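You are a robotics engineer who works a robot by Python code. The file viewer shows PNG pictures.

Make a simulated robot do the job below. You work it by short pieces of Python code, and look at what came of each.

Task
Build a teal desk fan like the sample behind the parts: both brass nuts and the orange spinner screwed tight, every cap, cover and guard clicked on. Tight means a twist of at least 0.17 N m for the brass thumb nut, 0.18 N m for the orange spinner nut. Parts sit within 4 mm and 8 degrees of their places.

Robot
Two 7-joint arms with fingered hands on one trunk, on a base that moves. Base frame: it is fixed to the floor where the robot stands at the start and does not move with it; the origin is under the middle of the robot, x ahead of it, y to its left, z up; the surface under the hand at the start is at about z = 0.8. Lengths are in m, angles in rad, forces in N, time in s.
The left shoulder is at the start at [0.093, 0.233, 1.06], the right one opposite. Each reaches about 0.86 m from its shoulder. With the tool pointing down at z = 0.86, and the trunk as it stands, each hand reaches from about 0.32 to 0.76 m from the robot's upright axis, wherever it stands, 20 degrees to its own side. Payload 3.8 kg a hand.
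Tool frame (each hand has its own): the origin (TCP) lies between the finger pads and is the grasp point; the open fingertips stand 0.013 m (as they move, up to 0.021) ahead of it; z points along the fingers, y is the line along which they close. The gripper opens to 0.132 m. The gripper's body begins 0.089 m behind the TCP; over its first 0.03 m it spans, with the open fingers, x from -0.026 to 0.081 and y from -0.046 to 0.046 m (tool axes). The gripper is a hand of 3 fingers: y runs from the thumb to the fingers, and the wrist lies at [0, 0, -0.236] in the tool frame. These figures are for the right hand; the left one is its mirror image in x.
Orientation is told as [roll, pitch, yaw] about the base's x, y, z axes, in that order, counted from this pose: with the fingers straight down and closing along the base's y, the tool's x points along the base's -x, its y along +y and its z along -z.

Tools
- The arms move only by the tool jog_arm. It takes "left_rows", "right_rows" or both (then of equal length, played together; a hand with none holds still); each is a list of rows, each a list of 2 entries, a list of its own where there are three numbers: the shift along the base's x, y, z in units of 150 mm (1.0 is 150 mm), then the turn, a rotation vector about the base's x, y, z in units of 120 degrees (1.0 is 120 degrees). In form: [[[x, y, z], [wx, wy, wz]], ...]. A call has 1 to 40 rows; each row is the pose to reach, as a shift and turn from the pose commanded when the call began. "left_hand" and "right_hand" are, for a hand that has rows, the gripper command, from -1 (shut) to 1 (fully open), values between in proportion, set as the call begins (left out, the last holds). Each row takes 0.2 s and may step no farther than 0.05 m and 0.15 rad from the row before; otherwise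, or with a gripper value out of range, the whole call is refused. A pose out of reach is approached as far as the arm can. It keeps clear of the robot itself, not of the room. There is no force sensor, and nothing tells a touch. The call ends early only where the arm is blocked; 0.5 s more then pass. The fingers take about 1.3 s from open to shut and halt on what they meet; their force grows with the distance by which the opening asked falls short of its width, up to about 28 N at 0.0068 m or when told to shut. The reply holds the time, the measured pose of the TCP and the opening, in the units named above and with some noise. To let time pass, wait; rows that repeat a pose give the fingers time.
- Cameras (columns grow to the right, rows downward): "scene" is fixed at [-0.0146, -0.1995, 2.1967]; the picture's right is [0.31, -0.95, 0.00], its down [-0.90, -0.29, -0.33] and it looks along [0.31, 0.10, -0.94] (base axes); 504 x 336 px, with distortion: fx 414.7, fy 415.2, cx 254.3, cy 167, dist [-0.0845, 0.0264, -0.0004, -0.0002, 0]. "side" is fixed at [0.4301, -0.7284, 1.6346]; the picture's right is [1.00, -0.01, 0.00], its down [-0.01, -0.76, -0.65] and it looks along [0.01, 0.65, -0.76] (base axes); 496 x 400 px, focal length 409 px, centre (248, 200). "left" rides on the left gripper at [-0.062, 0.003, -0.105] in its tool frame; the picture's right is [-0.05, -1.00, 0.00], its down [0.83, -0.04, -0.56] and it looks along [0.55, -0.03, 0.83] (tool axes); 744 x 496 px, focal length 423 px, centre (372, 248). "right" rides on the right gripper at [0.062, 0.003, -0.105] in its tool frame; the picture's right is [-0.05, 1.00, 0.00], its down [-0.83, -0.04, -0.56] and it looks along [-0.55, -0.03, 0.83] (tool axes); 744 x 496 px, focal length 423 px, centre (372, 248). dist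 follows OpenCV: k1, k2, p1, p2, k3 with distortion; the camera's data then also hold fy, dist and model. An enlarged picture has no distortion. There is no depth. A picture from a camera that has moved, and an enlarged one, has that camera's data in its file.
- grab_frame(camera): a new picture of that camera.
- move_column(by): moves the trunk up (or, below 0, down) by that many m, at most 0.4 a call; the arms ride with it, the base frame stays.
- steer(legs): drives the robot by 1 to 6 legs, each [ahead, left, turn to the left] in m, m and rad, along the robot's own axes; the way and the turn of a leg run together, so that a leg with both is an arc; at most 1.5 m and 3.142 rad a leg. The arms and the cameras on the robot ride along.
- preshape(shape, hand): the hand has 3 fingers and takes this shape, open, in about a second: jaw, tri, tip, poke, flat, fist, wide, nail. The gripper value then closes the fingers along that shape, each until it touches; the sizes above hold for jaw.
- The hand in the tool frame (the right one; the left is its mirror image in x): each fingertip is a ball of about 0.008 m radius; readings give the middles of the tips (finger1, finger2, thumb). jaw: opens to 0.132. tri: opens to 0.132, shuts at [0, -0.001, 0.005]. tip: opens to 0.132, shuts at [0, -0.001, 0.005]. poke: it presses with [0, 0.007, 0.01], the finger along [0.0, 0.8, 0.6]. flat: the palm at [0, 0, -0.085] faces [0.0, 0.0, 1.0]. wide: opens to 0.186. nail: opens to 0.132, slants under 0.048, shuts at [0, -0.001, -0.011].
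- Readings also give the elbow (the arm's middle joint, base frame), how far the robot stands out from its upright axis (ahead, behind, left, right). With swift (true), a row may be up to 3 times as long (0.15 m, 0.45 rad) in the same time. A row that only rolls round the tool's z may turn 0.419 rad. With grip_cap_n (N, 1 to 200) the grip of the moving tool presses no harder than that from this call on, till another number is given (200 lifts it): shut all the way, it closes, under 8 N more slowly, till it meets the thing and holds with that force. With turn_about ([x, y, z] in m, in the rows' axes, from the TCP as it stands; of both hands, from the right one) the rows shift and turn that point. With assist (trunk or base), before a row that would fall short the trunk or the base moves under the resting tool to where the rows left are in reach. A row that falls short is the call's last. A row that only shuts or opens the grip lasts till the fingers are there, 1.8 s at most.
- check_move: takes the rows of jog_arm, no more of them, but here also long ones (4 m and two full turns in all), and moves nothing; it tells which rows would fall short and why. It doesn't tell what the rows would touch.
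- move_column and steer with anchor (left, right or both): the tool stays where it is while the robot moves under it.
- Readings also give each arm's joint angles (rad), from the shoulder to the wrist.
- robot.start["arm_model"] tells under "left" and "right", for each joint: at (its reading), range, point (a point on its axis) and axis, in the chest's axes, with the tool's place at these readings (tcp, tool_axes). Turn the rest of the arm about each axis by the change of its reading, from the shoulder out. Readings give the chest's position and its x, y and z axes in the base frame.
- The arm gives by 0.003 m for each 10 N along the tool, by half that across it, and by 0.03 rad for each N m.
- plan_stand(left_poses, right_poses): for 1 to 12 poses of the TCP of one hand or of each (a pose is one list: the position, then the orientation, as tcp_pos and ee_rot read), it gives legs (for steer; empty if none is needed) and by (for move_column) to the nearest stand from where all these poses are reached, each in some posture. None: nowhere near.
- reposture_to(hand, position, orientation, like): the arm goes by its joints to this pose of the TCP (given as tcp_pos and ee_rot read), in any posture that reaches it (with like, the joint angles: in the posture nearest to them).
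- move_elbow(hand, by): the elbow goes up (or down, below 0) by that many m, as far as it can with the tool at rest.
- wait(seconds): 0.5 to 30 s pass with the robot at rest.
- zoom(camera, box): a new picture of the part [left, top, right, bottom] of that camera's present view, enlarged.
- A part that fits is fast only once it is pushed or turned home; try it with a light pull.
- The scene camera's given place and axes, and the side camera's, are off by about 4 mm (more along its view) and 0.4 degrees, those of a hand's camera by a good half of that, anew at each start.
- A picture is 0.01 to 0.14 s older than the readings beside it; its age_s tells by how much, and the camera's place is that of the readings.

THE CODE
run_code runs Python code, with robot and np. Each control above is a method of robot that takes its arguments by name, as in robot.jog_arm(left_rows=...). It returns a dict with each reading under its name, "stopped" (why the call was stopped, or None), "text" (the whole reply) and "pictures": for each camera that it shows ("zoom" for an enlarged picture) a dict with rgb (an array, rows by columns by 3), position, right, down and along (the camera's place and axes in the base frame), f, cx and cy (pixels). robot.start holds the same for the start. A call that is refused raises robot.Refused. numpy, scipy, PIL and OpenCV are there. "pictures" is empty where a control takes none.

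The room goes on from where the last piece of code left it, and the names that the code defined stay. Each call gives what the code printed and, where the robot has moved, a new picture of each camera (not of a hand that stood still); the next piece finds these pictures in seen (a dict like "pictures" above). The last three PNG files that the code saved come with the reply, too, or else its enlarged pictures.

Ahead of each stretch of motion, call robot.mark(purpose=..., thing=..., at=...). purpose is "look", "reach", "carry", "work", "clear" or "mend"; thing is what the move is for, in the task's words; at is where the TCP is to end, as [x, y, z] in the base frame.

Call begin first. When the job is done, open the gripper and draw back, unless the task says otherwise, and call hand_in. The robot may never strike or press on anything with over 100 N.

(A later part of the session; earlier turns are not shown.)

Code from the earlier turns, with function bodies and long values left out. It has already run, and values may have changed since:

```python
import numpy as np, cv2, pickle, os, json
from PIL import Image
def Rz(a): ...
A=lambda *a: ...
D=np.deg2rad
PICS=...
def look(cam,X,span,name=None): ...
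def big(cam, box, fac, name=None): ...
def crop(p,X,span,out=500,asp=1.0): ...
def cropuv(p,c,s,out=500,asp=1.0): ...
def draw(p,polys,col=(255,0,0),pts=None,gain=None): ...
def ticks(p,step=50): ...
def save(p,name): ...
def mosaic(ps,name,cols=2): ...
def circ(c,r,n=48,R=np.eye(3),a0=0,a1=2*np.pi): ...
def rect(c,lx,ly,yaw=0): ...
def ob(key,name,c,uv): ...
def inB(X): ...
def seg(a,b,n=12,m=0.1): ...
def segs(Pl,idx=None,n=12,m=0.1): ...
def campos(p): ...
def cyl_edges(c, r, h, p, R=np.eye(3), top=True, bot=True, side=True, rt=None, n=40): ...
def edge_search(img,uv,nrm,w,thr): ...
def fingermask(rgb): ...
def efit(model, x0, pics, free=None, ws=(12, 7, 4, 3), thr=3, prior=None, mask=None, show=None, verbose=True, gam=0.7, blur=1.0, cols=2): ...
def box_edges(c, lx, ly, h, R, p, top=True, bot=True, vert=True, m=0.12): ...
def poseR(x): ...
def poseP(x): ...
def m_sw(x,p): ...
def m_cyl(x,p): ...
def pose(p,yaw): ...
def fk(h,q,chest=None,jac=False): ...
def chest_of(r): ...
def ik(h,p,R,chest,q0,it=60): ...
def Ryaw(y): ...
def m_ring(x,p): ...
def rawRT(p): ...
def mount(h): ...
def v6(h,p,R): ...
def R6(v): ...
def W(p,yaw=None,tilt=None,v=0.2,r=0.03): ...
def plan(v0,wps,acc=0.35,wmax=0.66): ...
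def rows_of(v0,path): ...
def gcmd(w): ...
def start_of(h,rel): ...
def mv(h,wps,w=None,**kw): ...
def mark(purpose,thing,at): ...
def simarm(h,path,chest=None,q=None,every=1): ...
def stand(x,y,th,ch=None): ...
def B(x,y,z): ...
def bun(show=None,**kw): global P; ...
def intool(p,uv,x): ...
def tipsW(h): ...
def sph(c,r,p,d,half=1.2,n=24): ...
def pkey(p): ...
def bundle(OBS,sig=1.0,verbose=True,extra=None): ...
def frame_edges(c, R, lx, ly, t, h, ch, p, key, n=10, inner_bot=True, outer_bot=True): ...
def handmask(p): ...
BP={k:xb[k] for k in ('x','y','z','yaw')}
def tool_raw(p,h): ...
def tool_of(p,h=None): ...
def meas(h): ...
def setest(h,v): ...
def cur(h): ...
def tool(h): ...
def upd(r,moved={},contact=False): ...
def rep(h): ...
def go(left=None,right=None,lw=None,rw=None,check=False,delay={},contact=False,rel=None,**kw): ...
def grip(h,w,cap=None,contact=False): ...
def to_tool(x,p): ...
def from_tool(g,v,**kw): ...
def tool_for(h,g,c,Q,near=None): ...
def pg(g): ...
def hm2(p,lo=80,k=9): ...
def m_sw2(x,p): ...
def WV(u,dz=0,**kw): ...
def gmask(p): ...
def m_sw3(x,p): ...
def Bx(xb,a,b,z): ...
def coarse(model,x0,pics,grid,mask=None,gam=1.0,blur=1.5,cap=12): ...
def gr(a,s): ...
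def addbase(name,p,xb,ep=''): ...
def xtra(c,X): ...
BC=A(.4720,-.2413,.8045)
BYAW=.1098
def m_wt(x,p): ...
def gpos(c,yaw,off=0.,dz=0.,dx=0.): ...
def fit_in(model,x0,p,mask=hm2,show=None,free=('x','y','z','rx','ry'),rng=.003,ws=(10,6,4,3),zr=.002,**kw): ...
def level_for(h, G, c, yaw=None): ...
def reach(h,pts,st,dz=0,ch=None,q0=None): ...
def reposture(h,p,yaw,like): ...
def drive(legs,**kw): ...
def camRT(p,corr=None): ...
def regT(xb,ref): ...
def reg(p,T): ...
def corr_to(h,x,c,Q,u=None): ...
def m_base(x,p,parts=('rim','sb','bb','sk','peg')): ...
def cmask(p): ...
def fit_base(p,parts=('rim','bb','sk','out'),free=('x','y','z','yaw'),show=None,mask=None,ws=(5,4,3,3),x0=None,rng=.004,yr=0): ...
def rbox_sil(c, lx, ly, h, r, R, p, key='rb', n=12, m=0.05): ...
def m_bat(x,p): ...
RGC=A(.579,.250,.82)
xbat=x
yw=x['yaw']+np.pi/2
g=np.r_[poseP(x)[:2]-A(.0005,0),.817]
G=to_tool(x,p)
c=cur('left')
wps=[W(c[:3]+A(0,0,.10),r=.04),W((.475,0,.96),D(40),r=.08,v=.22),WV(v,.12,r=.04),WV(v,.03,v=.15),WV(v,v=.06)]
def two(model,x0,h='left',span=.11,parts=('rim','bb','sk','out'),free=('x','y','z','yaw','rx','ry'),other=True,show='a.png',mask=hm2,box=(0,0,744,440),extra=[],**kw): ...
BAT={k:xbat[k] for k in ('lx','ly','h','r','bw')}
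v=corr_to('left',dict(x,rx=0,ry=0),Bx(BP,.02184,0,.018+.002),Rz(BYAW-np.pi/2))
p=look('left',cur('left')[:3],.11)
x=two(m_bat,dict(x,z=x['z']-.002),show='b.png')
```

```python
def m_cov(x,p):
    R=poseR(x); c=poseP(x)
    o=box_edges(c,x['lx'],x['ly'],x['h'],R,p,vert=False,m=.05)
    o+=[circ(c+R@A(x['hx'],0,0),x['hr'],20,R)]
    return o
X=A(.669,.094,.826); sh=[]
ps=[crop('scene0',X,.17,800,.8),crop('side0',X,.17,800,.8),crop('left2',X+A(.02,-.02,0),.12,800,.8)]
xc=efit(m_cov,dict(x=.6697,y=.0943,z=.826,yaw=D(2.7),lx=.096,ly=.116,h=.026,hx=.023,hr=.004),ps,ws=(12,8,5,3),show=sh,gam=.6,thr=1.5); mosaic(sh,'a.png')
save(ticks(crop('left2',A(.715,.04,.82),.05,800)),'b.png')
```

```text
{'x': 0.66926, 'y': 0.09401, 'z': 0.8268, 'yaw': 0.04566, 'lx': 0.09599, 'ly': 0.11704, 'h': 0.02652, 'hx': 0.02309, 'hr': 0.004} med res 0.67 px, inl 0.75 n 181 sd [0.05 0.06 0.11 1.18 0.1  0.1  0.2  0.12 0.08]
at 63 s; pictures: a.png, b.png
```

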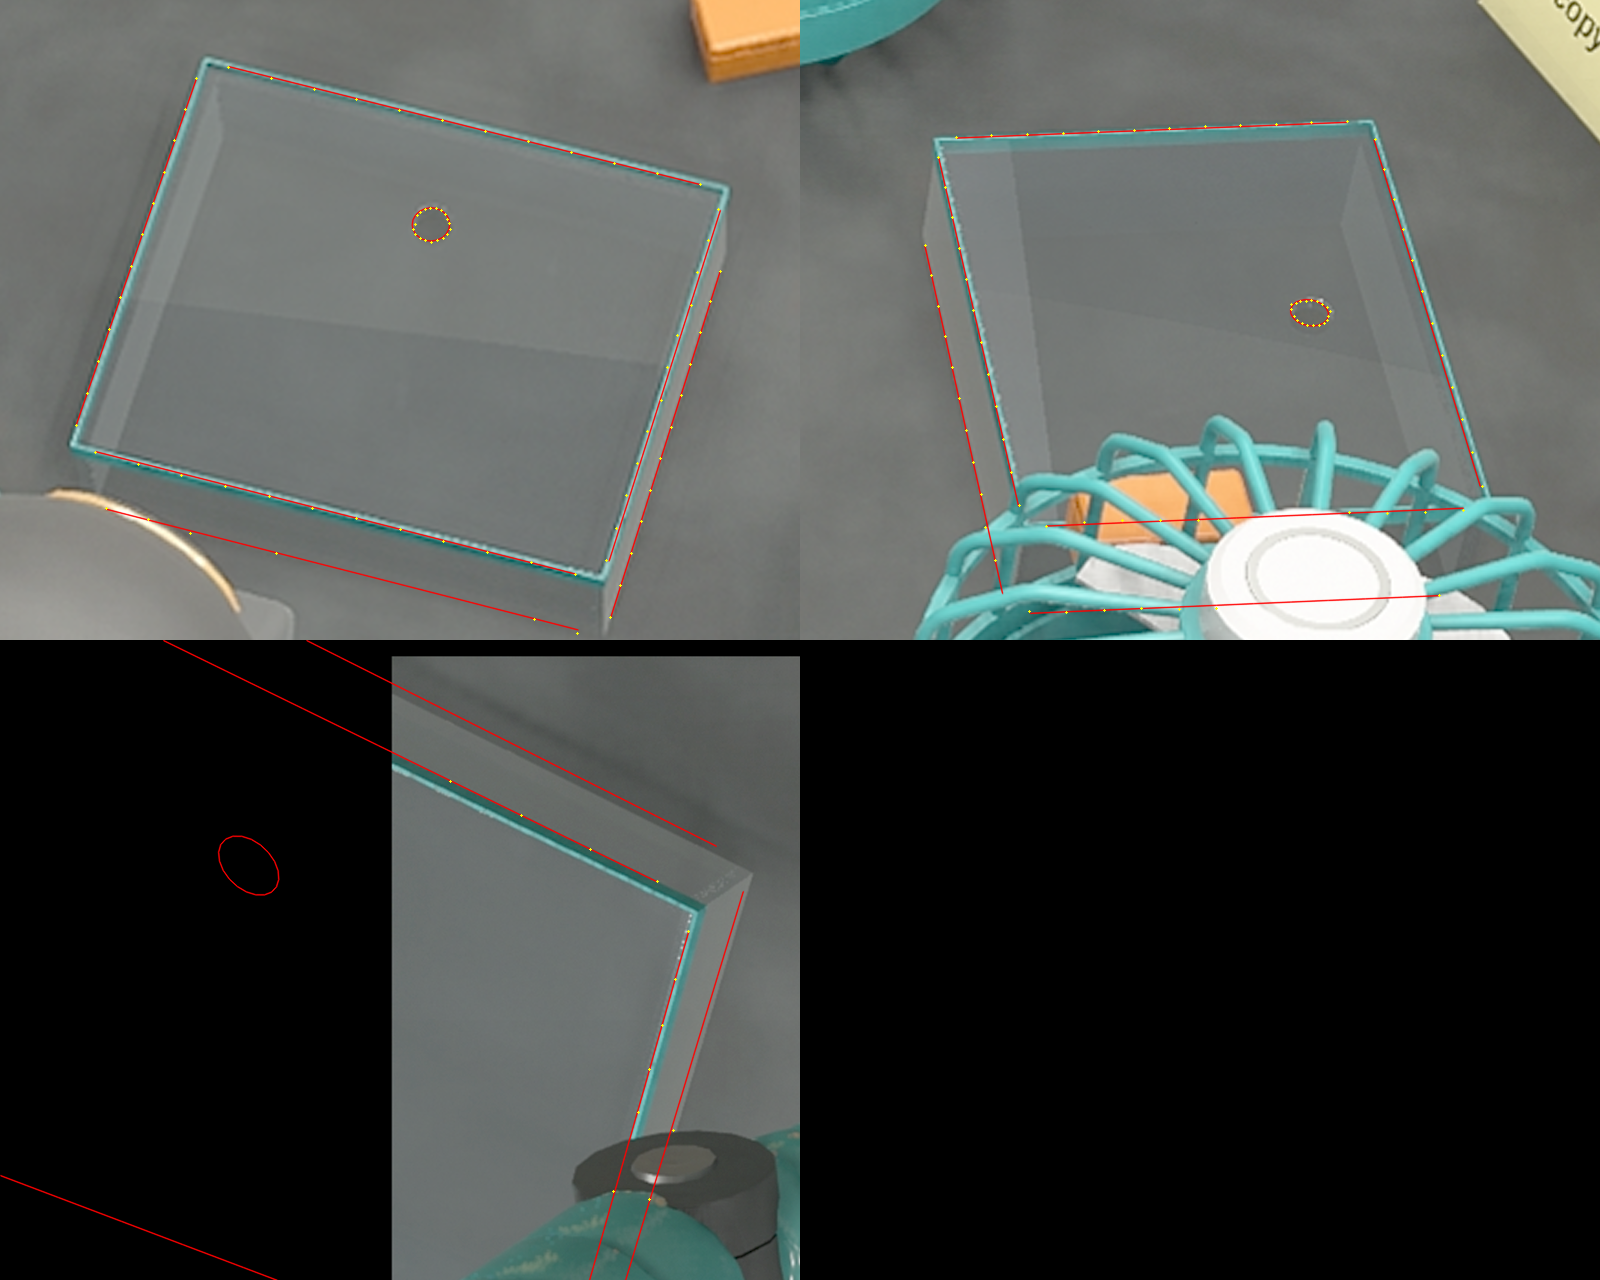

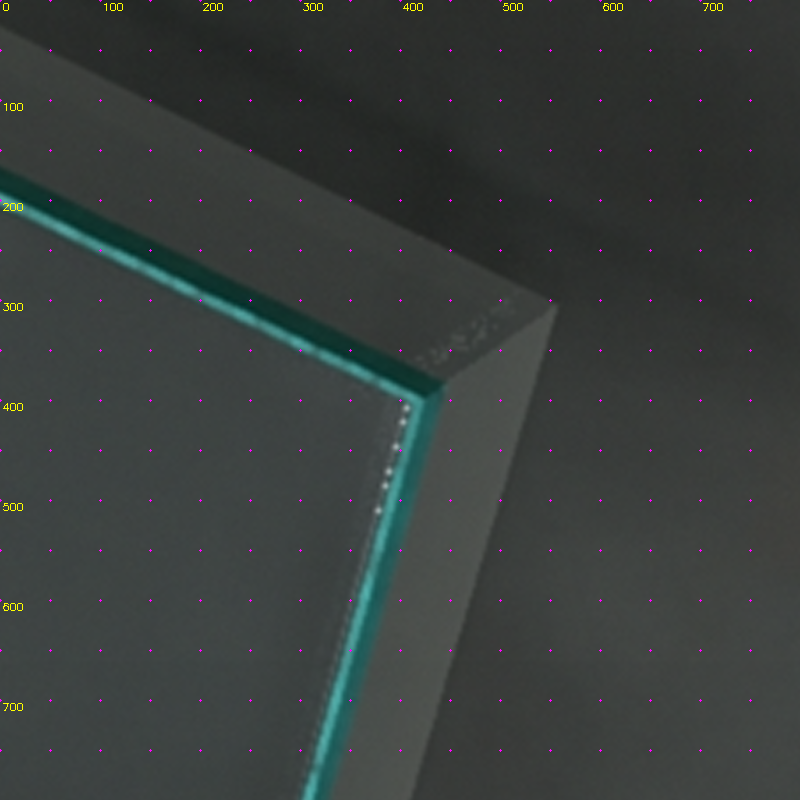

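```python
yw=xc['yaw']-np.pi/2; g=A(.6695,.094,.821); c=cur('left')
wps=[W(c[:3]+A(0,0,.13),tilt=(0,0),r=.04),W((.48,.03,.965),D(-45),r=.06,v=.22),W(g+A(0,0,.135),yw,r=.04,v=.22),W(g+A(0,0,.08),v=.15)]
mv('left',wps,check=True)
mark('reach','clear cover',g)
mv('left',wps)
l5=big('left',[100,0,644,400],2,'left5'); save(ticks(l5,100),'a.png')
save(look('right',BC,.2),'b.png')
```

```text
20 rows: every row is in reach
left fingertips at the last pose, as now bent (base frame): [[0.715, 0.084, 0.896], [0.713, 0.108, 0.896], [0.621, 0.092, 0.897]]
t 67.2 left p [0.6697 0.0941 0.9019] yaw -87.39 tilt [-0.04  0.1 ] | meas-cmd mm [0.3 0.2 1.6] deg [-0.01 -0.07  0.17] | w 0.0754 tips [[-0.012, 0.0455, 0.0049], [0.0124, 0.0461, 0.0048], [-0.001, -0.0484, 0.004]] q [1.957, 1.314, -1.173, 1.815, -1.391, 1.67, -1.923]
at 67 s; pictures: scene, left, side, a.png, b.png
```

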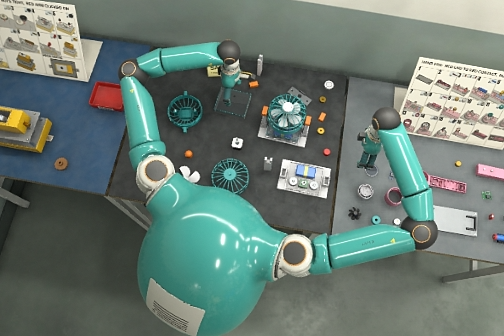

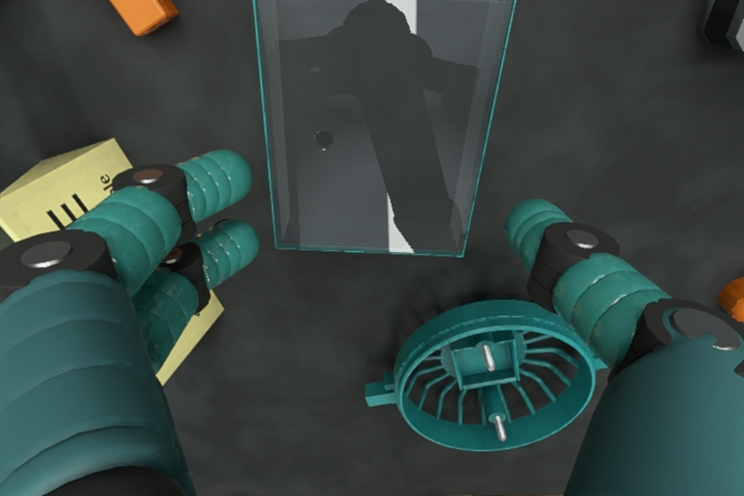

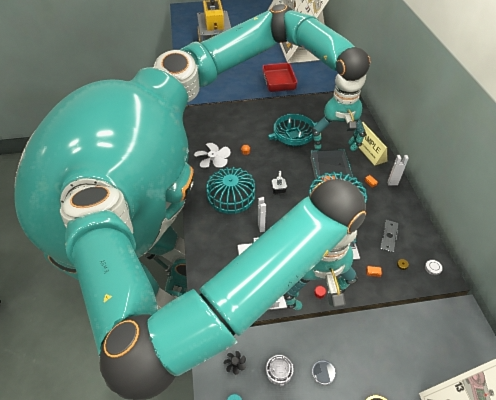

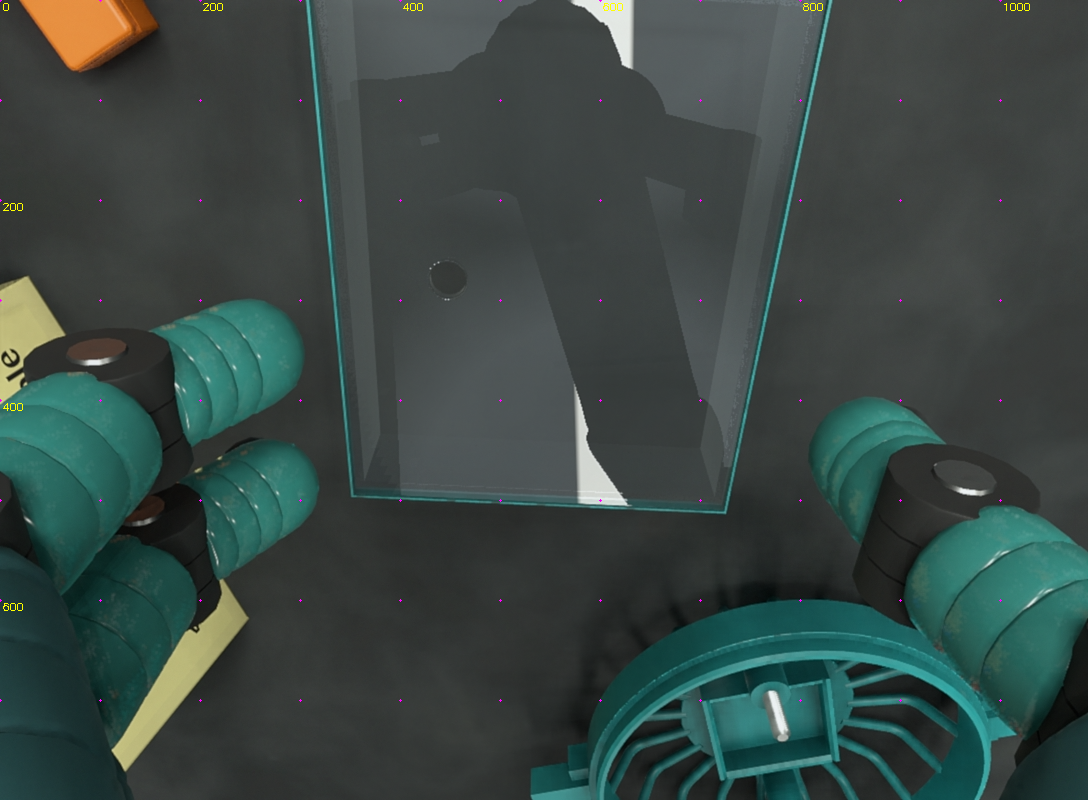

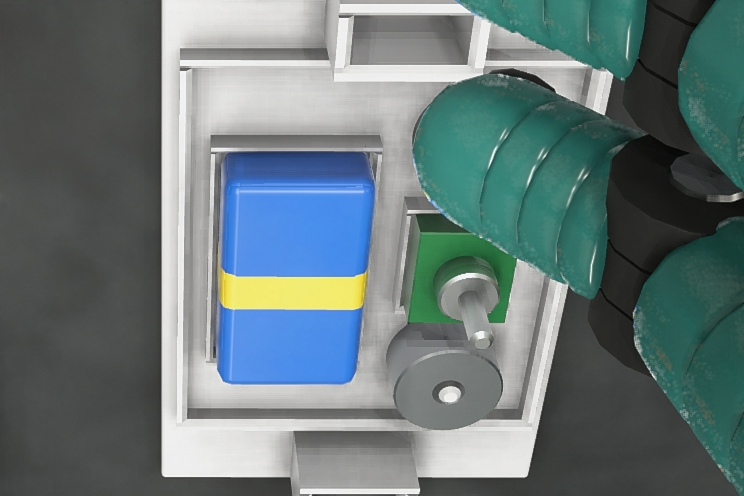

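```python
lib=r'''
def tealimg(p):
    a=cv2.GaussianBlur(p['rgb'].astype(np.float32),(0,0),.8); return np.maximum((a[...,1]+a[...,2])/2-a[...,0],0)
def ridge_search(img,uv,nrm,w,thr):
    s=np.arange(-w-4,w+4.01,0.5); pts=uv[:,None,:]+s[None,:,None]*nrm[:,None,:]-0.5
    v=cv2.remap(img,pts[...,0].astype(np.float32),pts[...,1].astype(np.float32),cv2.INTER_LINEAR,borderMode=cv2.BORDER_REPLICATE)
    g=v[:,8:-8]-np.maximum(v[:,:-16],v[:,16:])*0.5; vv=v[:,8:-8]; sc=s[8:-8]
    k=np.argmax(vv*np.exp(-0.5*(sc/(w*1.5))**2),1); i=np.arange(len(k)); kk=np.clip(k,1,len(sc)-2)
    a,b,c=vv[i,kk-1],vv[i,kk],vv[i,kk+1]; den=a-2*b+c; off=np.where(den<-1e-6,0.5*(a-c)/np.minimum(den,-1e-6),0).clip(-1,1)
    H,Wd=img.shape[:2]; lo=np.maximum(v[:,:8].min(1),v[:,-8:].min(1))
    ok=(b-lo>thr)&(k==kk)&(uv[:,0]>3)&(uv[:,0]<Wd-3)&(uv[:,1]>3)&(uv[:,1]<H-3)
    return sc[kk]+0.5*off,ok
def rfit(model,x0,pics,**kw):
    global edge_search
    keep=edge_search; edge_search=lambda img,uv,n,w,t: ridge_search(np.maximum((img[...,1]+img[...,2])/2-img[...,0],0),uv,n,w,t)
    try: return efit(model,x0,pics,gam=1.0,thr=12,blur=.8,**kw)
    finally: edge_search=keep
def bigteal(p):
    h=cv2.cvtColor(cv2.GaussianBlur(p['rgb'],(0,0),1.5),cv2.COLOR_RGB2HSV); m=((h[...,0]>72)&(h[...,0]<102)&(h[...,1]>70)).astype(np.uint8)
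    return cv2.dilate(cv2.morphologyEx(m,cv2.MORPH_OPEN,np.ones((21,21))),np.ones((15,15)))>0
'''
open('lib9.py','a').write(lib); exec(lib)
def m_covl(x,p): return segs(poseP(x)+rect(A(0,0,0),x['lx'],x['ly'])@poseR(x).T,n=30,m=.03)
big('left',[340,280,640,470],4,'left_rg2')
ps=[crop('scene0',X,.17,600,.8),crop('side0',X,.17,600,.8),PICS['left5']]
xc=rfit(m_covl,{k:xc[k] for k in ('x','y','z','yaw','lx','ly')},ps,ws=(12,8,5,3),mask=bigteal,show='a.png')
xc1=rfit(m_covl,xc,ps[2:],free=['x','y','yaw'],ws=(5,3),mask=bigteal)
yw=xc['yaw']-np.pi/2; g=A(xc['x'],xc['y'],.821)
mark('reach','clear cover',g)
mv('left',[W(g+A(0,0,.04),yw,(0,0),v=.08),W(g,v=.06)],0.12)
grip('left',0,cap=25)
pl=big('left',[60,0,700,400],1.5); x=rfit(m_covl,dict(xc,rx=0,ry=0),[pl],free=['x','y','z','yaw','rx','ry'],ws=(14,8,5,3),mask=bigteal,show='b.png'); G=to_tool(x,pl); pg(G)
```

```text
{'x': 0.66981, 'y': 0.09373, 'z': 0.82635, 'yaw': 0.04746, 'lx': 0.09667, 'ly': 0.11632} med res 0.44 px, inl 0.89 n 266 sd [0.04 0.05 0.12 0.85 0.1  0.08]
{'x': 0.67, 'y': 0.09379, 'z': 0.82635, 'yaw': 0.04445, 'lx': 0.09667, 'ly': 0.11632} med res 0.97 px, inl 0.79 n 57 sd [ 2.3  49.94  1.95]
t 68.8 left p [0.6692 0.0935 0.8204] yaw -87.27 tilt [-0.03  0.08] | meas-cmd mm [-1.6 -0.6 -1.4] deg [ 0.01 -0.07  0.2 ] | w 0.1197 tips [[-0.0115, 0.0684, 0.0045], [0.0122, 0.0677, 0.005], [-0.0001, -0.0689, 0.0046]] q [1.822, 1.293, -1.243, 1.854, -1.51, 1.51, -1.908]
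t 70.7 left p [0.6692 0.0935 0.8204] yaw -87.27 tilt [-0.03  0.08] | meas-cmd mm [-1.2 -0.  -0.4] deg [-0.05 -0.02  0.06] | w 0.0905 tips [[-0.0124, 0.0517, 0.0045], [0.0124, 0.0517, 0.0046], [0.0, -0.0563, 0.0038]] q [1.822, 1.293, -1.243, 1.854, -1.51, 1.511, -1.909]
{'x': 0.66699, 'y': 0.09496, 'z': 0.82783, 'yaw': 0.04459, 'lx': 0.09667, 'ly': 0.11632, 'rx': 0.00429, 'ry': 0.00269} med res 0.21 px, inl 1.00 n 86 sd [0.06 0.03 0.06 0.93 1.04 2.45]
in hand mm [ 1.59 -2.12 -7.39] axis tilt deg [-0.28  0.06] x-axis [-0.003   1.      0.0011]
at 71 s; pictures: scene, left, side, b.png
```

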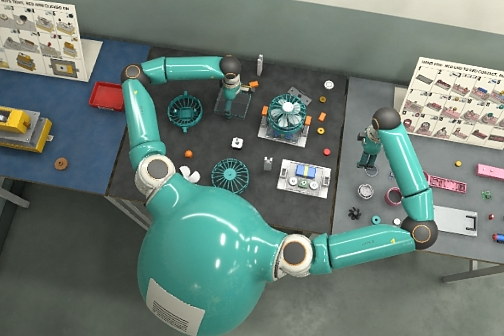

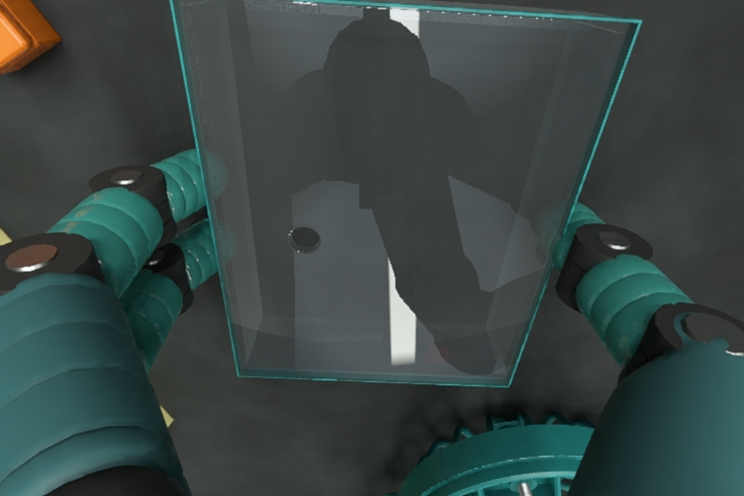

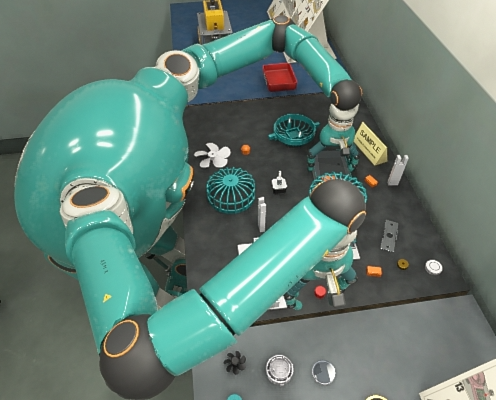

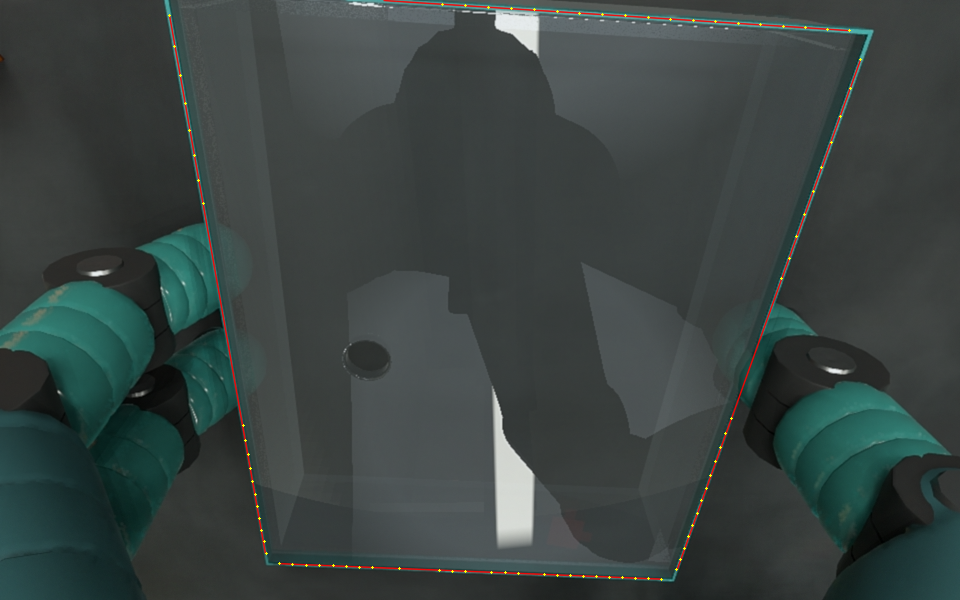

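```python
COV=dict(lx=xc['lx'],ly=xc['ly'])
c=cur('left'); v=tool_for('left',G,Bx(BP,0,0,.026+.019),Rz(BYAW+np.pi),near=D(96)); print(v)
wps=[W(c[:3]+A(0,0,.13),r=.04),W((.47,.05,.96),D(10),r=.06,v=.22),WV(v,.115,r=.04),WV(v,.03,v=.15),WV(v,v=.06)]
mv('left',wps,check=True)
mark('carry','clear cover',v)
mv('left',wps)
pl=big('left',[0,0,744,440],1.5); pr=look('right',BC,.24); sh=[]
xb=fit_base(pl,show=sh,parts=('rim','sk','out','shaft')); xr=fit_base(pr,show=sh,parts=('rim','sk','out','shaft'))
ps=[reg(pl,regT(xb,BP)),reg(pr,regT(xr,BP))]
x=rfit(m_covl,from_tool(G,cur('left'),**COV),ps,free=['x','y','z','yaw','rx','ry'],ws=(12,8,5,3),mask=bigteal,show=sh); mosaic(sh,'a.png')
print((poseP(x)-Bx(BP,0,0,.026))*1000, np.degrees(x['yaw']-BYAW))
```

```text
[ 0.4697 -0.2399  0.8421  1.6836  0.0047  0.0016]
34 rows: every row is in reach
left fingertips at the last pose, as now bent (base frame): [[0.417, -0.234, 0.837], [0.419, -0.257, 0.837], [0.525, -0.234, 0.838]]
t 77.9 left p [ 0.4694 -0.2401  0.8417] yaw 96.31 tilt [0.22 0.14] | meas-cmd mm [-0.5 -0.2 -0.7] deg [-0.25 -0.08  0.09] | w 0.0862 tips [[-0.0124, 0.0517, 0.0045], [0.0124, 0.0517, 0.0046], [0.0001, -0.0549, 0.004]] q [2.442, 0.361, -1.646, 1.618, -1.216, 1.244, 1.99]
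{'x': 0.47218, 'y': -0.24234, 'z': 0.8051, 'yaw': 0.11261} med res 0.30 px, inl 0.90 n 229 sd [0.03 0.09 0.08 0.76]
  base - BP mm [ 0.18 -1.04  0.6   2.81]
{'x': 0.47275, 'y': -0.24098, 'z': 0.80494, 'yaw': 0.1112} med res 0.27 px, inl 0.92 n 209 sd [0.07 0.12 0.17 0.81]
  base - BP mm [0.75 0.32 0.44 1.4 ]
{'x': 0.47083, 'y': -0.24043, 'z': 0.84873, 'yaw': -3.03788, 'rx': -0.00754, 'ry': 0.0003, 'lx': 0.09667, 'ly': 0.11632} med res 0.31 px, inl 0.99 n 145 sd [0.06 0.03 0.05 0.95 1.   1.92]
[-1.1728  0.8737 18.2267] -180.3490216678233
at 78 s; pictures: scene, left, side
```

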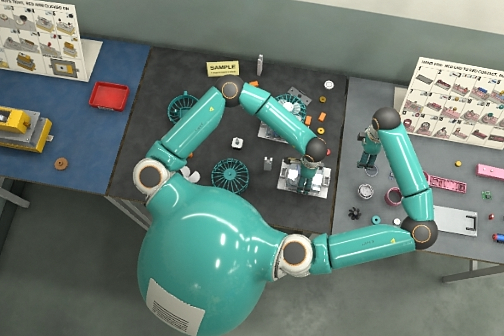

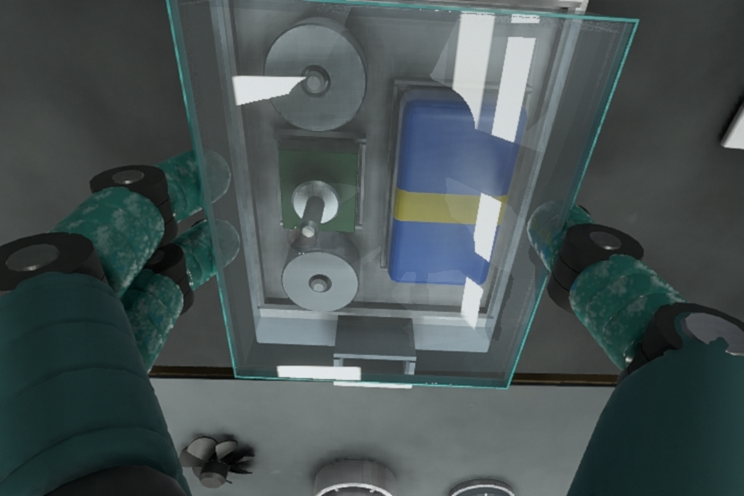

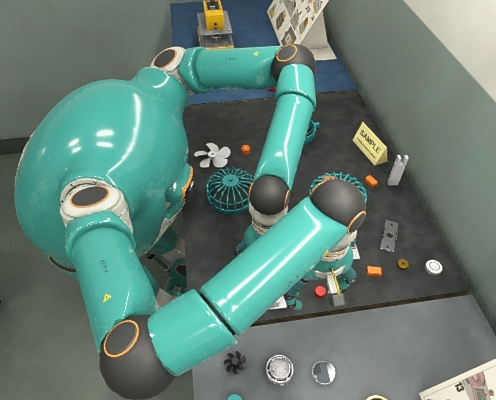

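```python
lib=r'''
def save(p,name):
    im=p['rgb'] if isinstance(p,dict) else p; s=1800/max(im.shape[:2])
    if s<1: im=cv2.resize(im,None,fx=s,fy=s,interpolation=cv2.INTER_AREA); print('scaled',name,round(s,3))
    Image.fromarray(im).save(name)
def mosaic(ps,name,cols=2):
    ims=[p['rgb'] if isinstance(p,dict) else p for p in ps]; rows=[]
    for i in range(0,len(ims),cols):
        r=ims[i:i+cols]; h=max(a.shape[0] for a in r); rows.append(np.hstack([np.pad(a,((0,h-a.shape[0]),(0,0),(0,0))) for a in r]))
    w=max(r.shape[1] for r in rows); save(np.vstack([np.pad(r,((0,0),(0,w-r.shape[1]),(0,0))) for r in rows]),name)
'''
open('lib9.py','a').write(lib); exec(lib)
mosaic(sh,'a.png')
hc=poseP(x)+poseR(x)@A(.023,0,0)
q=reg(look('left',hc,.04),regT(xb,BP)); q2=reg(look('right',hc,.04),regT(xr,BP))
mosaic([draw(k,[circ(hc,.004),circ(Bx(BP,-.023,0,.0376),.0018)]) for k in (q,q2)],'b.png')
```

```text
scaled a.png 0.968
at 78 s; pictures: a.png, b.png
```

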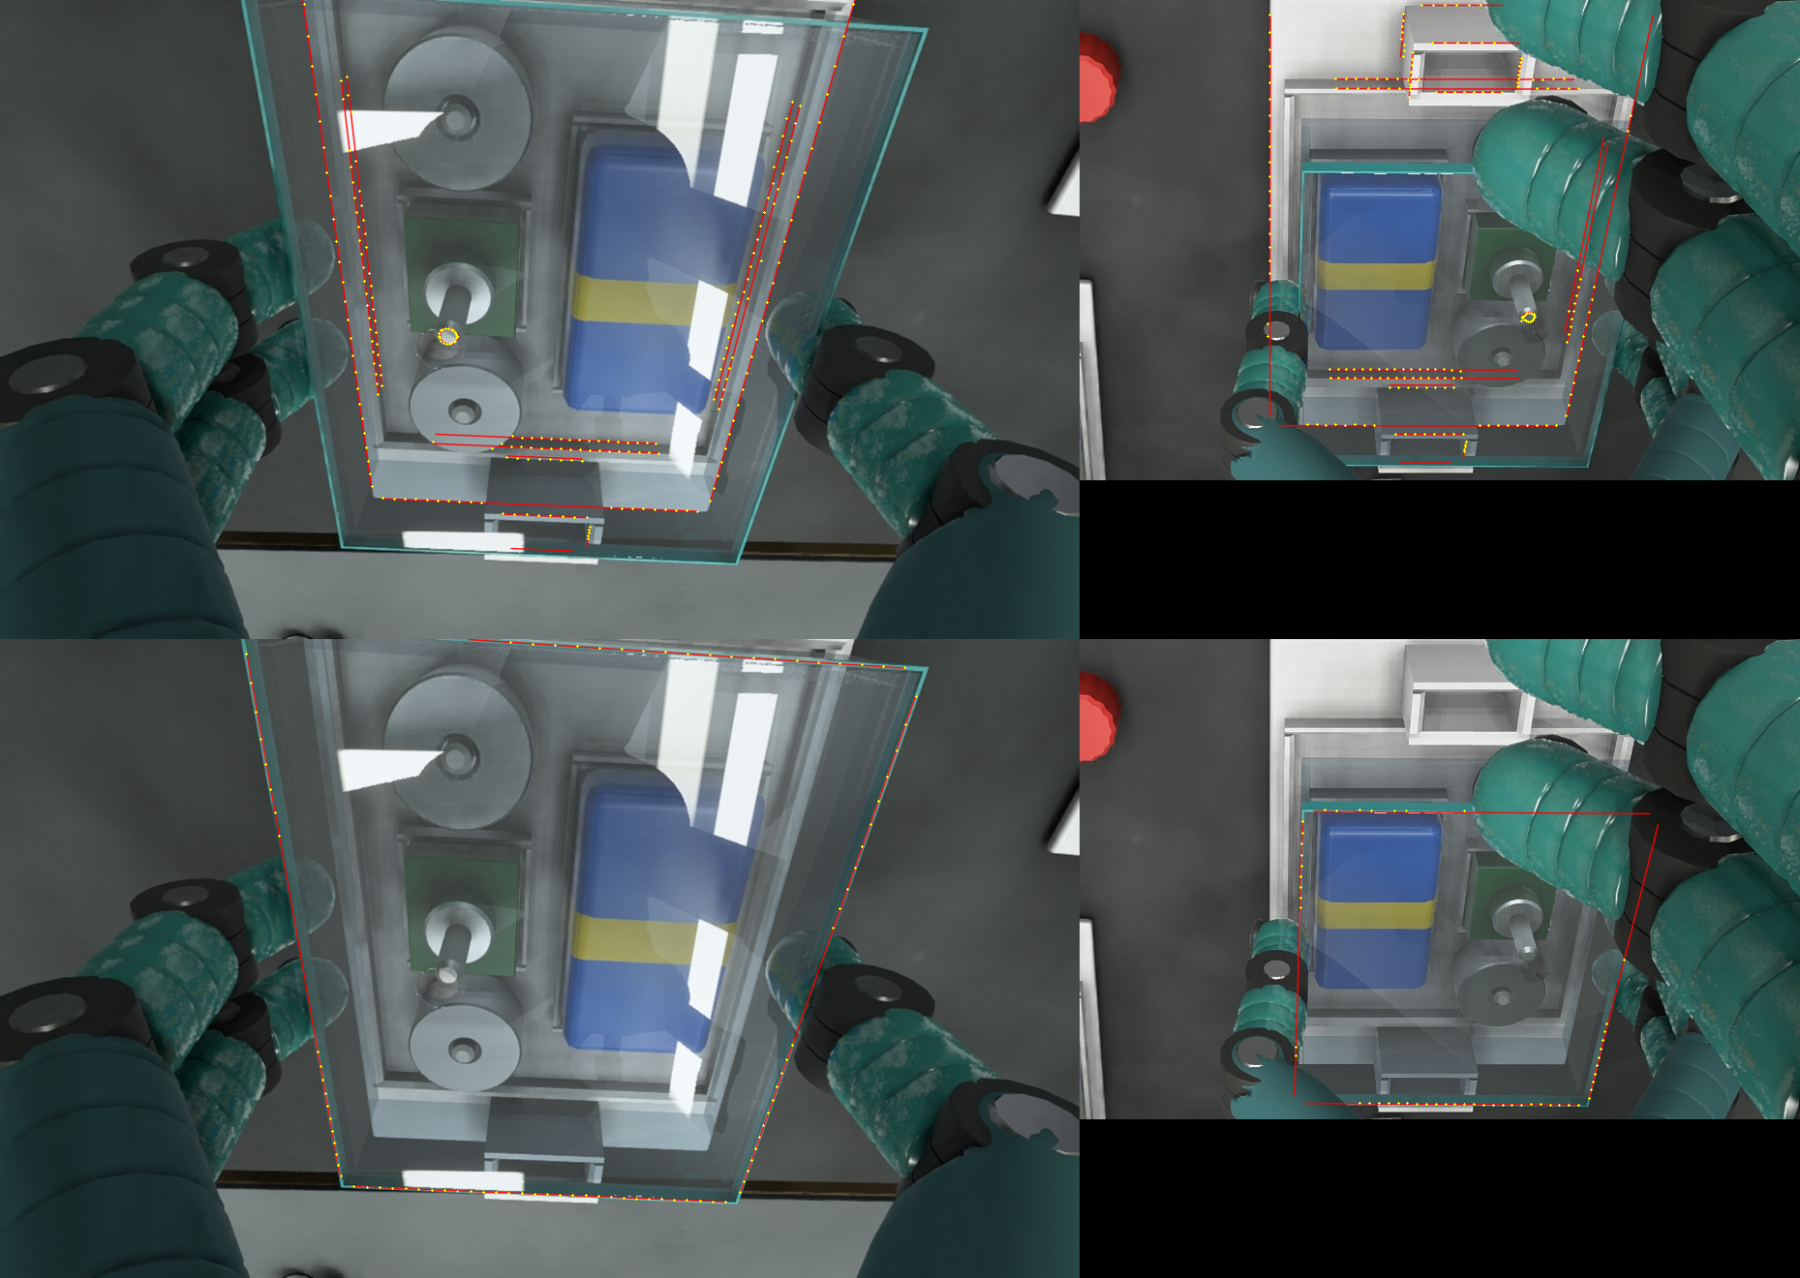

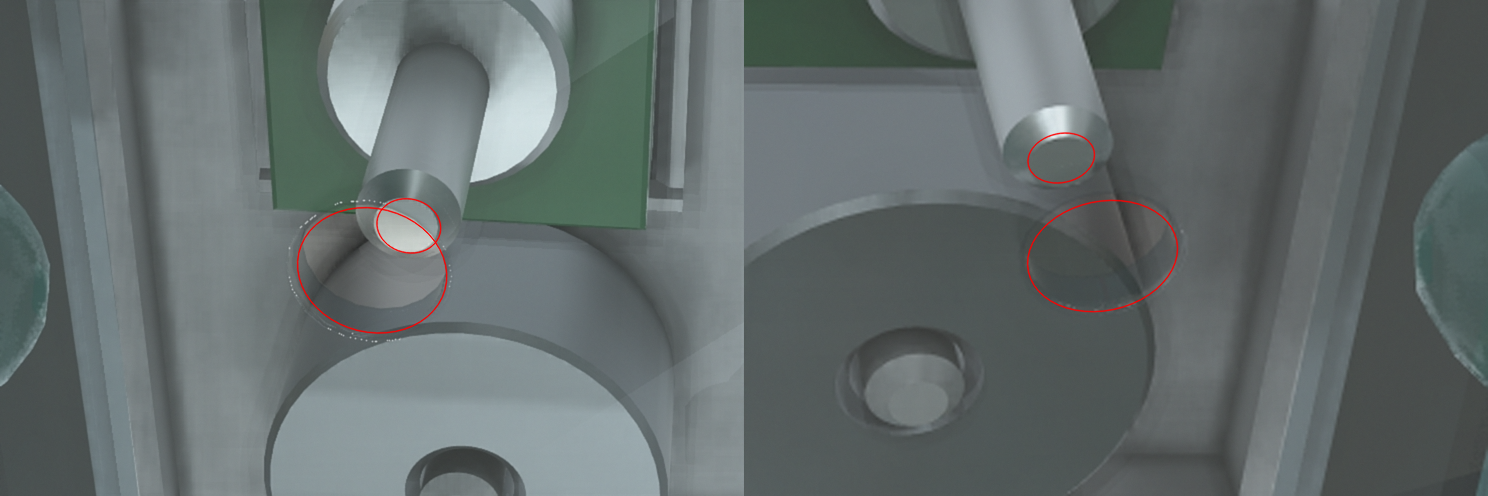

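```python
def cov_meas(x0,show='a.png'):
    pl=big('left',[0,0,744,440],1.5); pr=look('right',BC,.24); sh=[]
    xb=fit_base(pl,parts=('sk','out','shaft')); xr=fit_base(pr,parts=('sk','out','shaft'))
    ps=[reg(pl,regT(xb,BP)),reg(pr,regT(xr,BP))]
    x=rfit(m_covl,x0,ps,free=['x','y','z','yaw','rx','ry'],ws=(14,8,5,3),mask=bigteal,show=sh); mosaic(sh,show)
    print('cover - seat',(poseP(x)-Bx(BP,0,0,.026))*1000, np.degrees(x['yaw']-BYAW)); pg(to_tool(rfit(m_covl,x,[pl],free=['x','y','z','yaw','rx','ry'],ws=(14,8,5,3),mask=bigteal,verbose=False),pl)); return x
v=corr_to('left',x,Bx(BP,0,0,.026),Rz(BYAW-np.pi)); print(v); vseat=v.copy()
mark('carry','clear cover',v)
mv('left',[WV(v,.015,v=.02,r=.001),WV(v,v=.02)],contact=True)
x=cov_meas(dict(x,x=BP['x'],y=BP['y'],z=BP['z']+.027,yaw=BYAW-np.pi,rx=0,ry=0))
```

```text
[ 0.4706 -0.2409  0.8235  1.6871  0.0114  0.0023]
t 79.5 left p [ 0.4718 -0.2403  0.8252] yaw 96.64 tilt [0.53 0.23] | meas-cmd mm [1.2 0.6 1.7] deg [-0.02 -0.12  0.1 ] | w 0.0862 tips [[-0.0124, 0.0517, 0.0045], [0.0124, 0.0517, 0.0046], [0.0001, -0.0549, 0.004]] q [2.417, 0.342, -1.667, 1.602, -1.234, 1.23, 1.993]
{'x': 0.47285, 'y': -0.24158, 'z': 0.80453, 'yaw': 0.11118} med res 0.35 px, inl 0.97 n 91 sd [0.07 0.14 0.13 0.93]
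  base - BP mm [ 0.85 -0.28  0.03  1.38]
{'x': 0.4724, 'y': -0.2418, 'z': 0.80391, 'yaw': 0.11084} med res 0.28 px, inl 0.89 n 120 sd [0.09 0.18 0.26 0.82]
  base - BP mm [ 0.4  -0.5  -0.59  1.04]
{'x': 0.47239, 'y': -0.24138, 'z': 0.83313, 'yaw': -3.03052, 'rx': -0.00453, 'ry': -0.00125, 'lx': 0.09667, 'ly': 0.11632} med res 0.32 px, inl 0.99 n 141 sd [0.06 0.03 0.05 0.97 1.02 1.98]
scaled a.png 0.968
cover - seat [ 0.3934 -0.0776  2.6346] -179.9269659423132
in hand mm [ 1.48 -1.27 -8.02] axis tilt deg [-0.79  0.23] x-axis [-0.0027  1.      0.004 ]
at 79 s; pictures: scene, left, side, a.png
```

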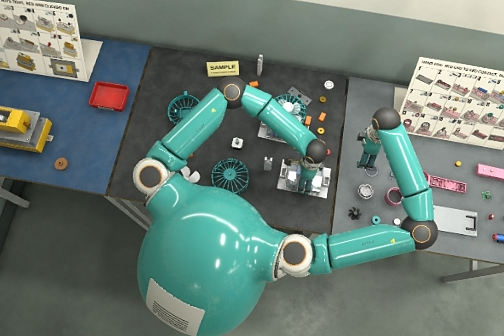

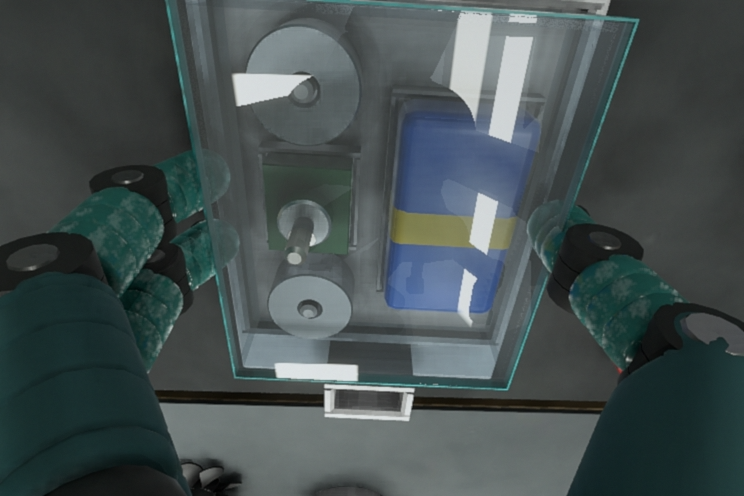

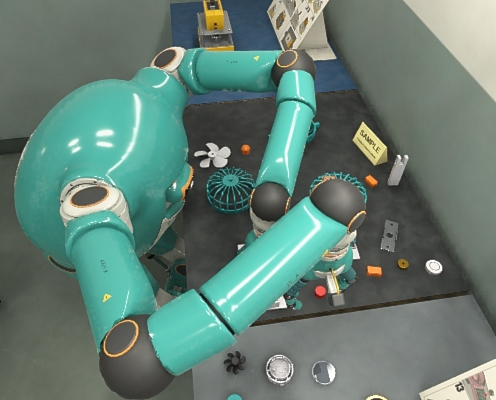

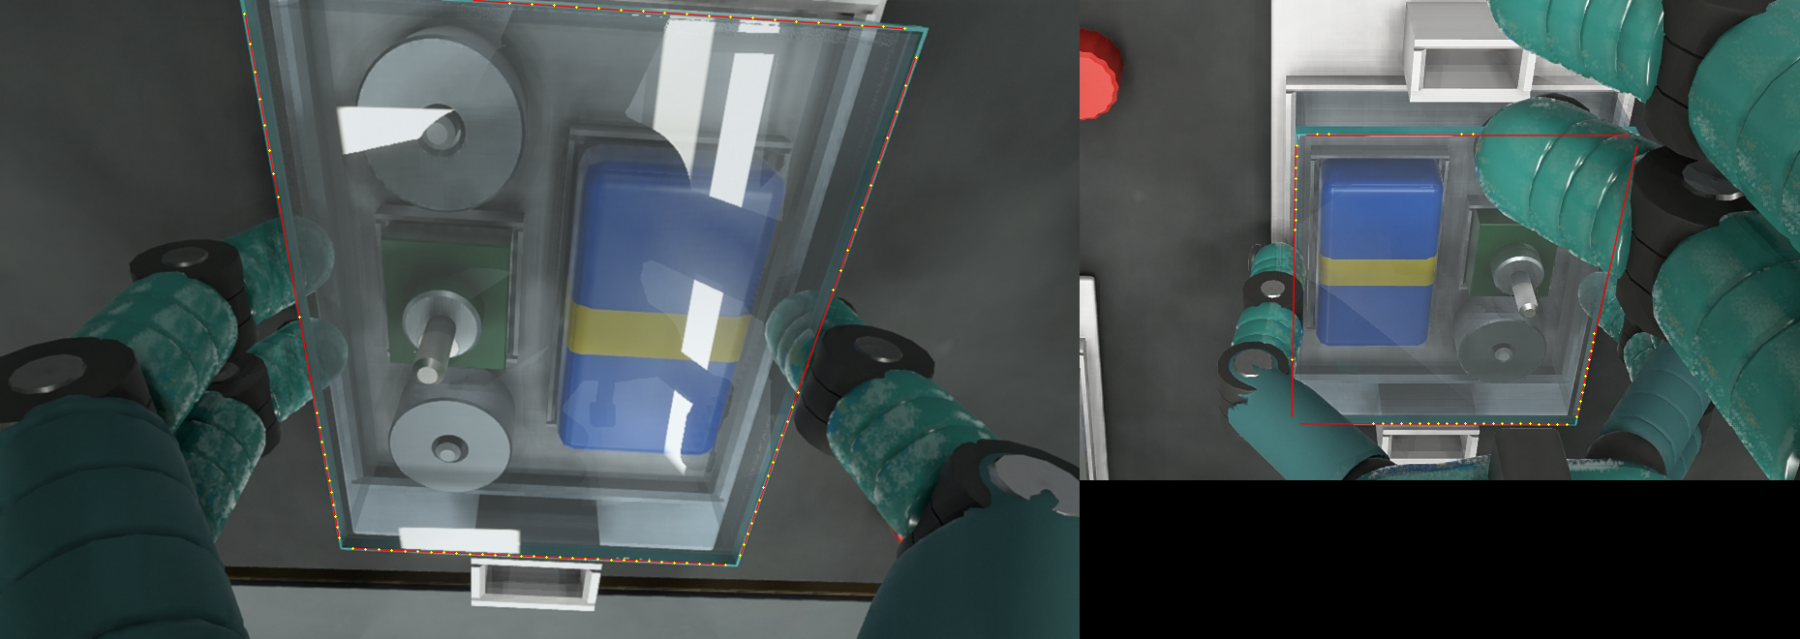

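```python
v=vseat.copy(); v[2]-=.007; v[:2]+=A(.0005,0)
mark('work','clear cover',v)
mv('left',[WV(v,v=.015)],contact=True,grip_cap_n=28)
x=cov_meas(dict(x,z=x['z']-.002))
```

```text
t 80.4 left p [ 0.4712 -0.2404  0.8242] yaw 96.65 tilt [0.44 0.2 ] | meas-cmd mm [0.1 0.5 7.7] deg [-0.01 -0.21  0.07] | w 0.0848 tips [[-0.0124, 0.0517, 0.0045], [0.0124, 0.0517, 0.0046], [0.0001, -0.0549, 0.004]] q [2.416, 0.342, -1.669, 1.604, -1.239, 1.225, 1.997]
{'x': 0.47275, 'y': -0.2419, 'z': 0.80497, 'yaw': 0.11043} med res 0.35 px, inl 0.91 n 92 sd [0.06 0.12 0.11 0.85]
  base - BP mm [ 0.75 -0.6   0.47  0.63]
{'x': 0.47255, 'y': -0.24119, 'z': 0.80448, 'yaw': 0.1093} med res 0.21 px, inl 0.91 n 118 sd [0.08 0.16 0.26 0.83]
  base - BP mm [ 0.55  0.11 -0.02 -0.5 ]
{'x': 0.47192, 'y': -0.24111, 'z': 0.83238, 'yaw': -3.03043, 'rx': -0.00531, 'ry': -0.00281, 'lx': 0.09667, 'ly': 0.11632} med res 0.37 px, inl 0.97 n 152 sd [0.07 0.04 0.06 1.12 1.24 2.03]
scaled a.png 0.968
cover - seat [-0.0764  0.1854  1.88  ] -179.92199050044877
in hand mm [ 1.38 -1.31 -8.8 ] axis tilt deg [-0.68  0.31] x-axis [-0.0032  1.      0.0054]
at 80 s; pictures: scene, side, a.png
```

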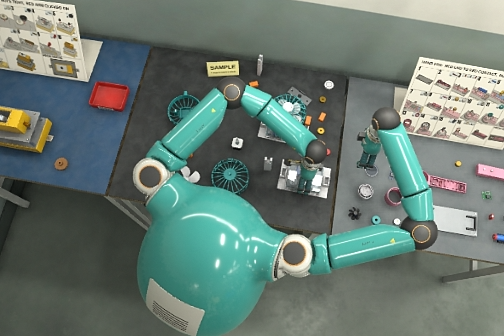

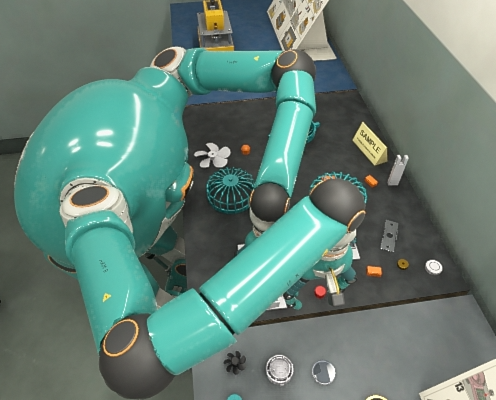

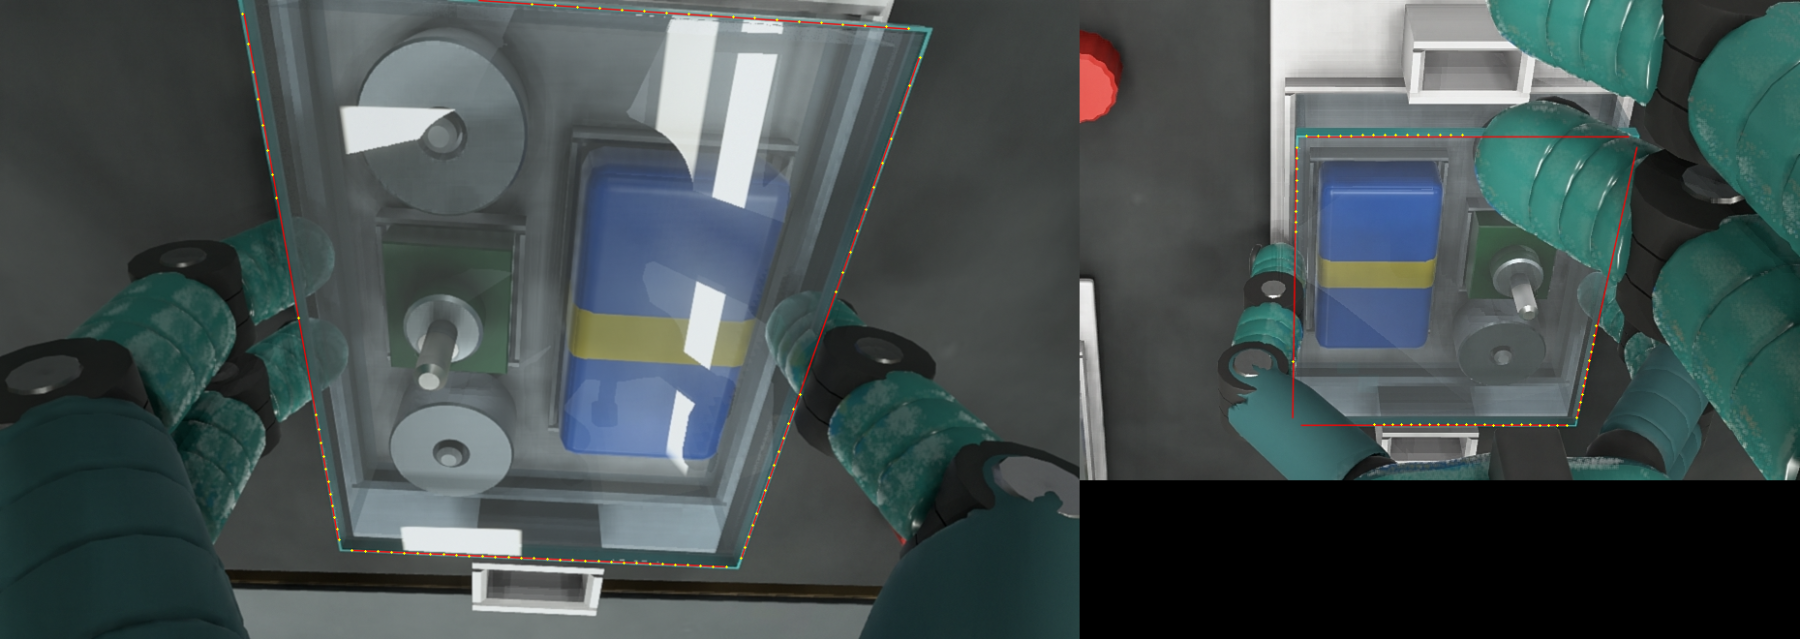

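```python
SC=A(.636,-.1175,.8045); sh=[]
ps=[crop('side0',SC,.24,600,1.0),crop('scene0',SC,.24,700,.85),crop('right6s',SC+A(-.03,-.03,0),.16,700,.85),crop('left2',SC+A(.03,0,0),.2,700,.85),crop('right5',SC+A(-.02,-.05,0),.16,700,.85)]
SP=dict(x=SC[0],y=SC[1],z=.8045,yaw=D(4.2)+np.pi)
SP=efit(lambda x,p:m_base(x,p,('out',)),SP,ps,ws=(12,8,5,3),mask=cmask,gam=1.0,thr=8)
xs_=rfit(m_covl,dict(x=SP['x'],y=SP['y'],z=SP['z']+.027,yaw=SP['yaw'],**COV),ps,free=['x','y','z'],ws=(8,5,3),mask=bigteal,show=sh)
print(xs_['z']-SP['z'])
mosaic([draw(s,m_base(SP,s,('out',)),(0,0,255)) for s in sh],'a.png',3)
for k,q in enumerate(ps):
    a=efit(lambda x,p:m_base(x,p,('out',)),SP,[q],free=['x','y'],ws=(8,5,3),mask=cmask,gam=1.0,thr=8,verbose=False)
    b=rfit(m_covl,dict(x=a['x'],y=a['y'],z=SP['z']+.027,yaw=SP['yaw'],**COV),[q],free=['z'],ws=(8,5,3),mask=bigteal,verbose=False); print(k,b['z']-SP['z'])
```

```text
{'x': 0.63578, 'y': -0.11827, 'z': 0.8035, 'yaw': 3.21658} med res 0.40 px, inl 0.83 n 263 sd [0.05 0.06 0.16 0.66]
{'x': 0.63581, 'y': -0.1187, 'z': 0.83355, 'yaw': 3.21658, 'lx': 0.09667, 'ly': 0.11632} med res 0.70 px, inl 0.76 n 223 sd [0.04 0.05 0.07]
0.03005574943329581
scaled a.png 0.9
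0 0.028789997274089485
1 0.028259883729537694
2 0.03010009962168725
3 0.029278871155837938
4 0.02983972330402851
at 80 s; pictures: a.png
```

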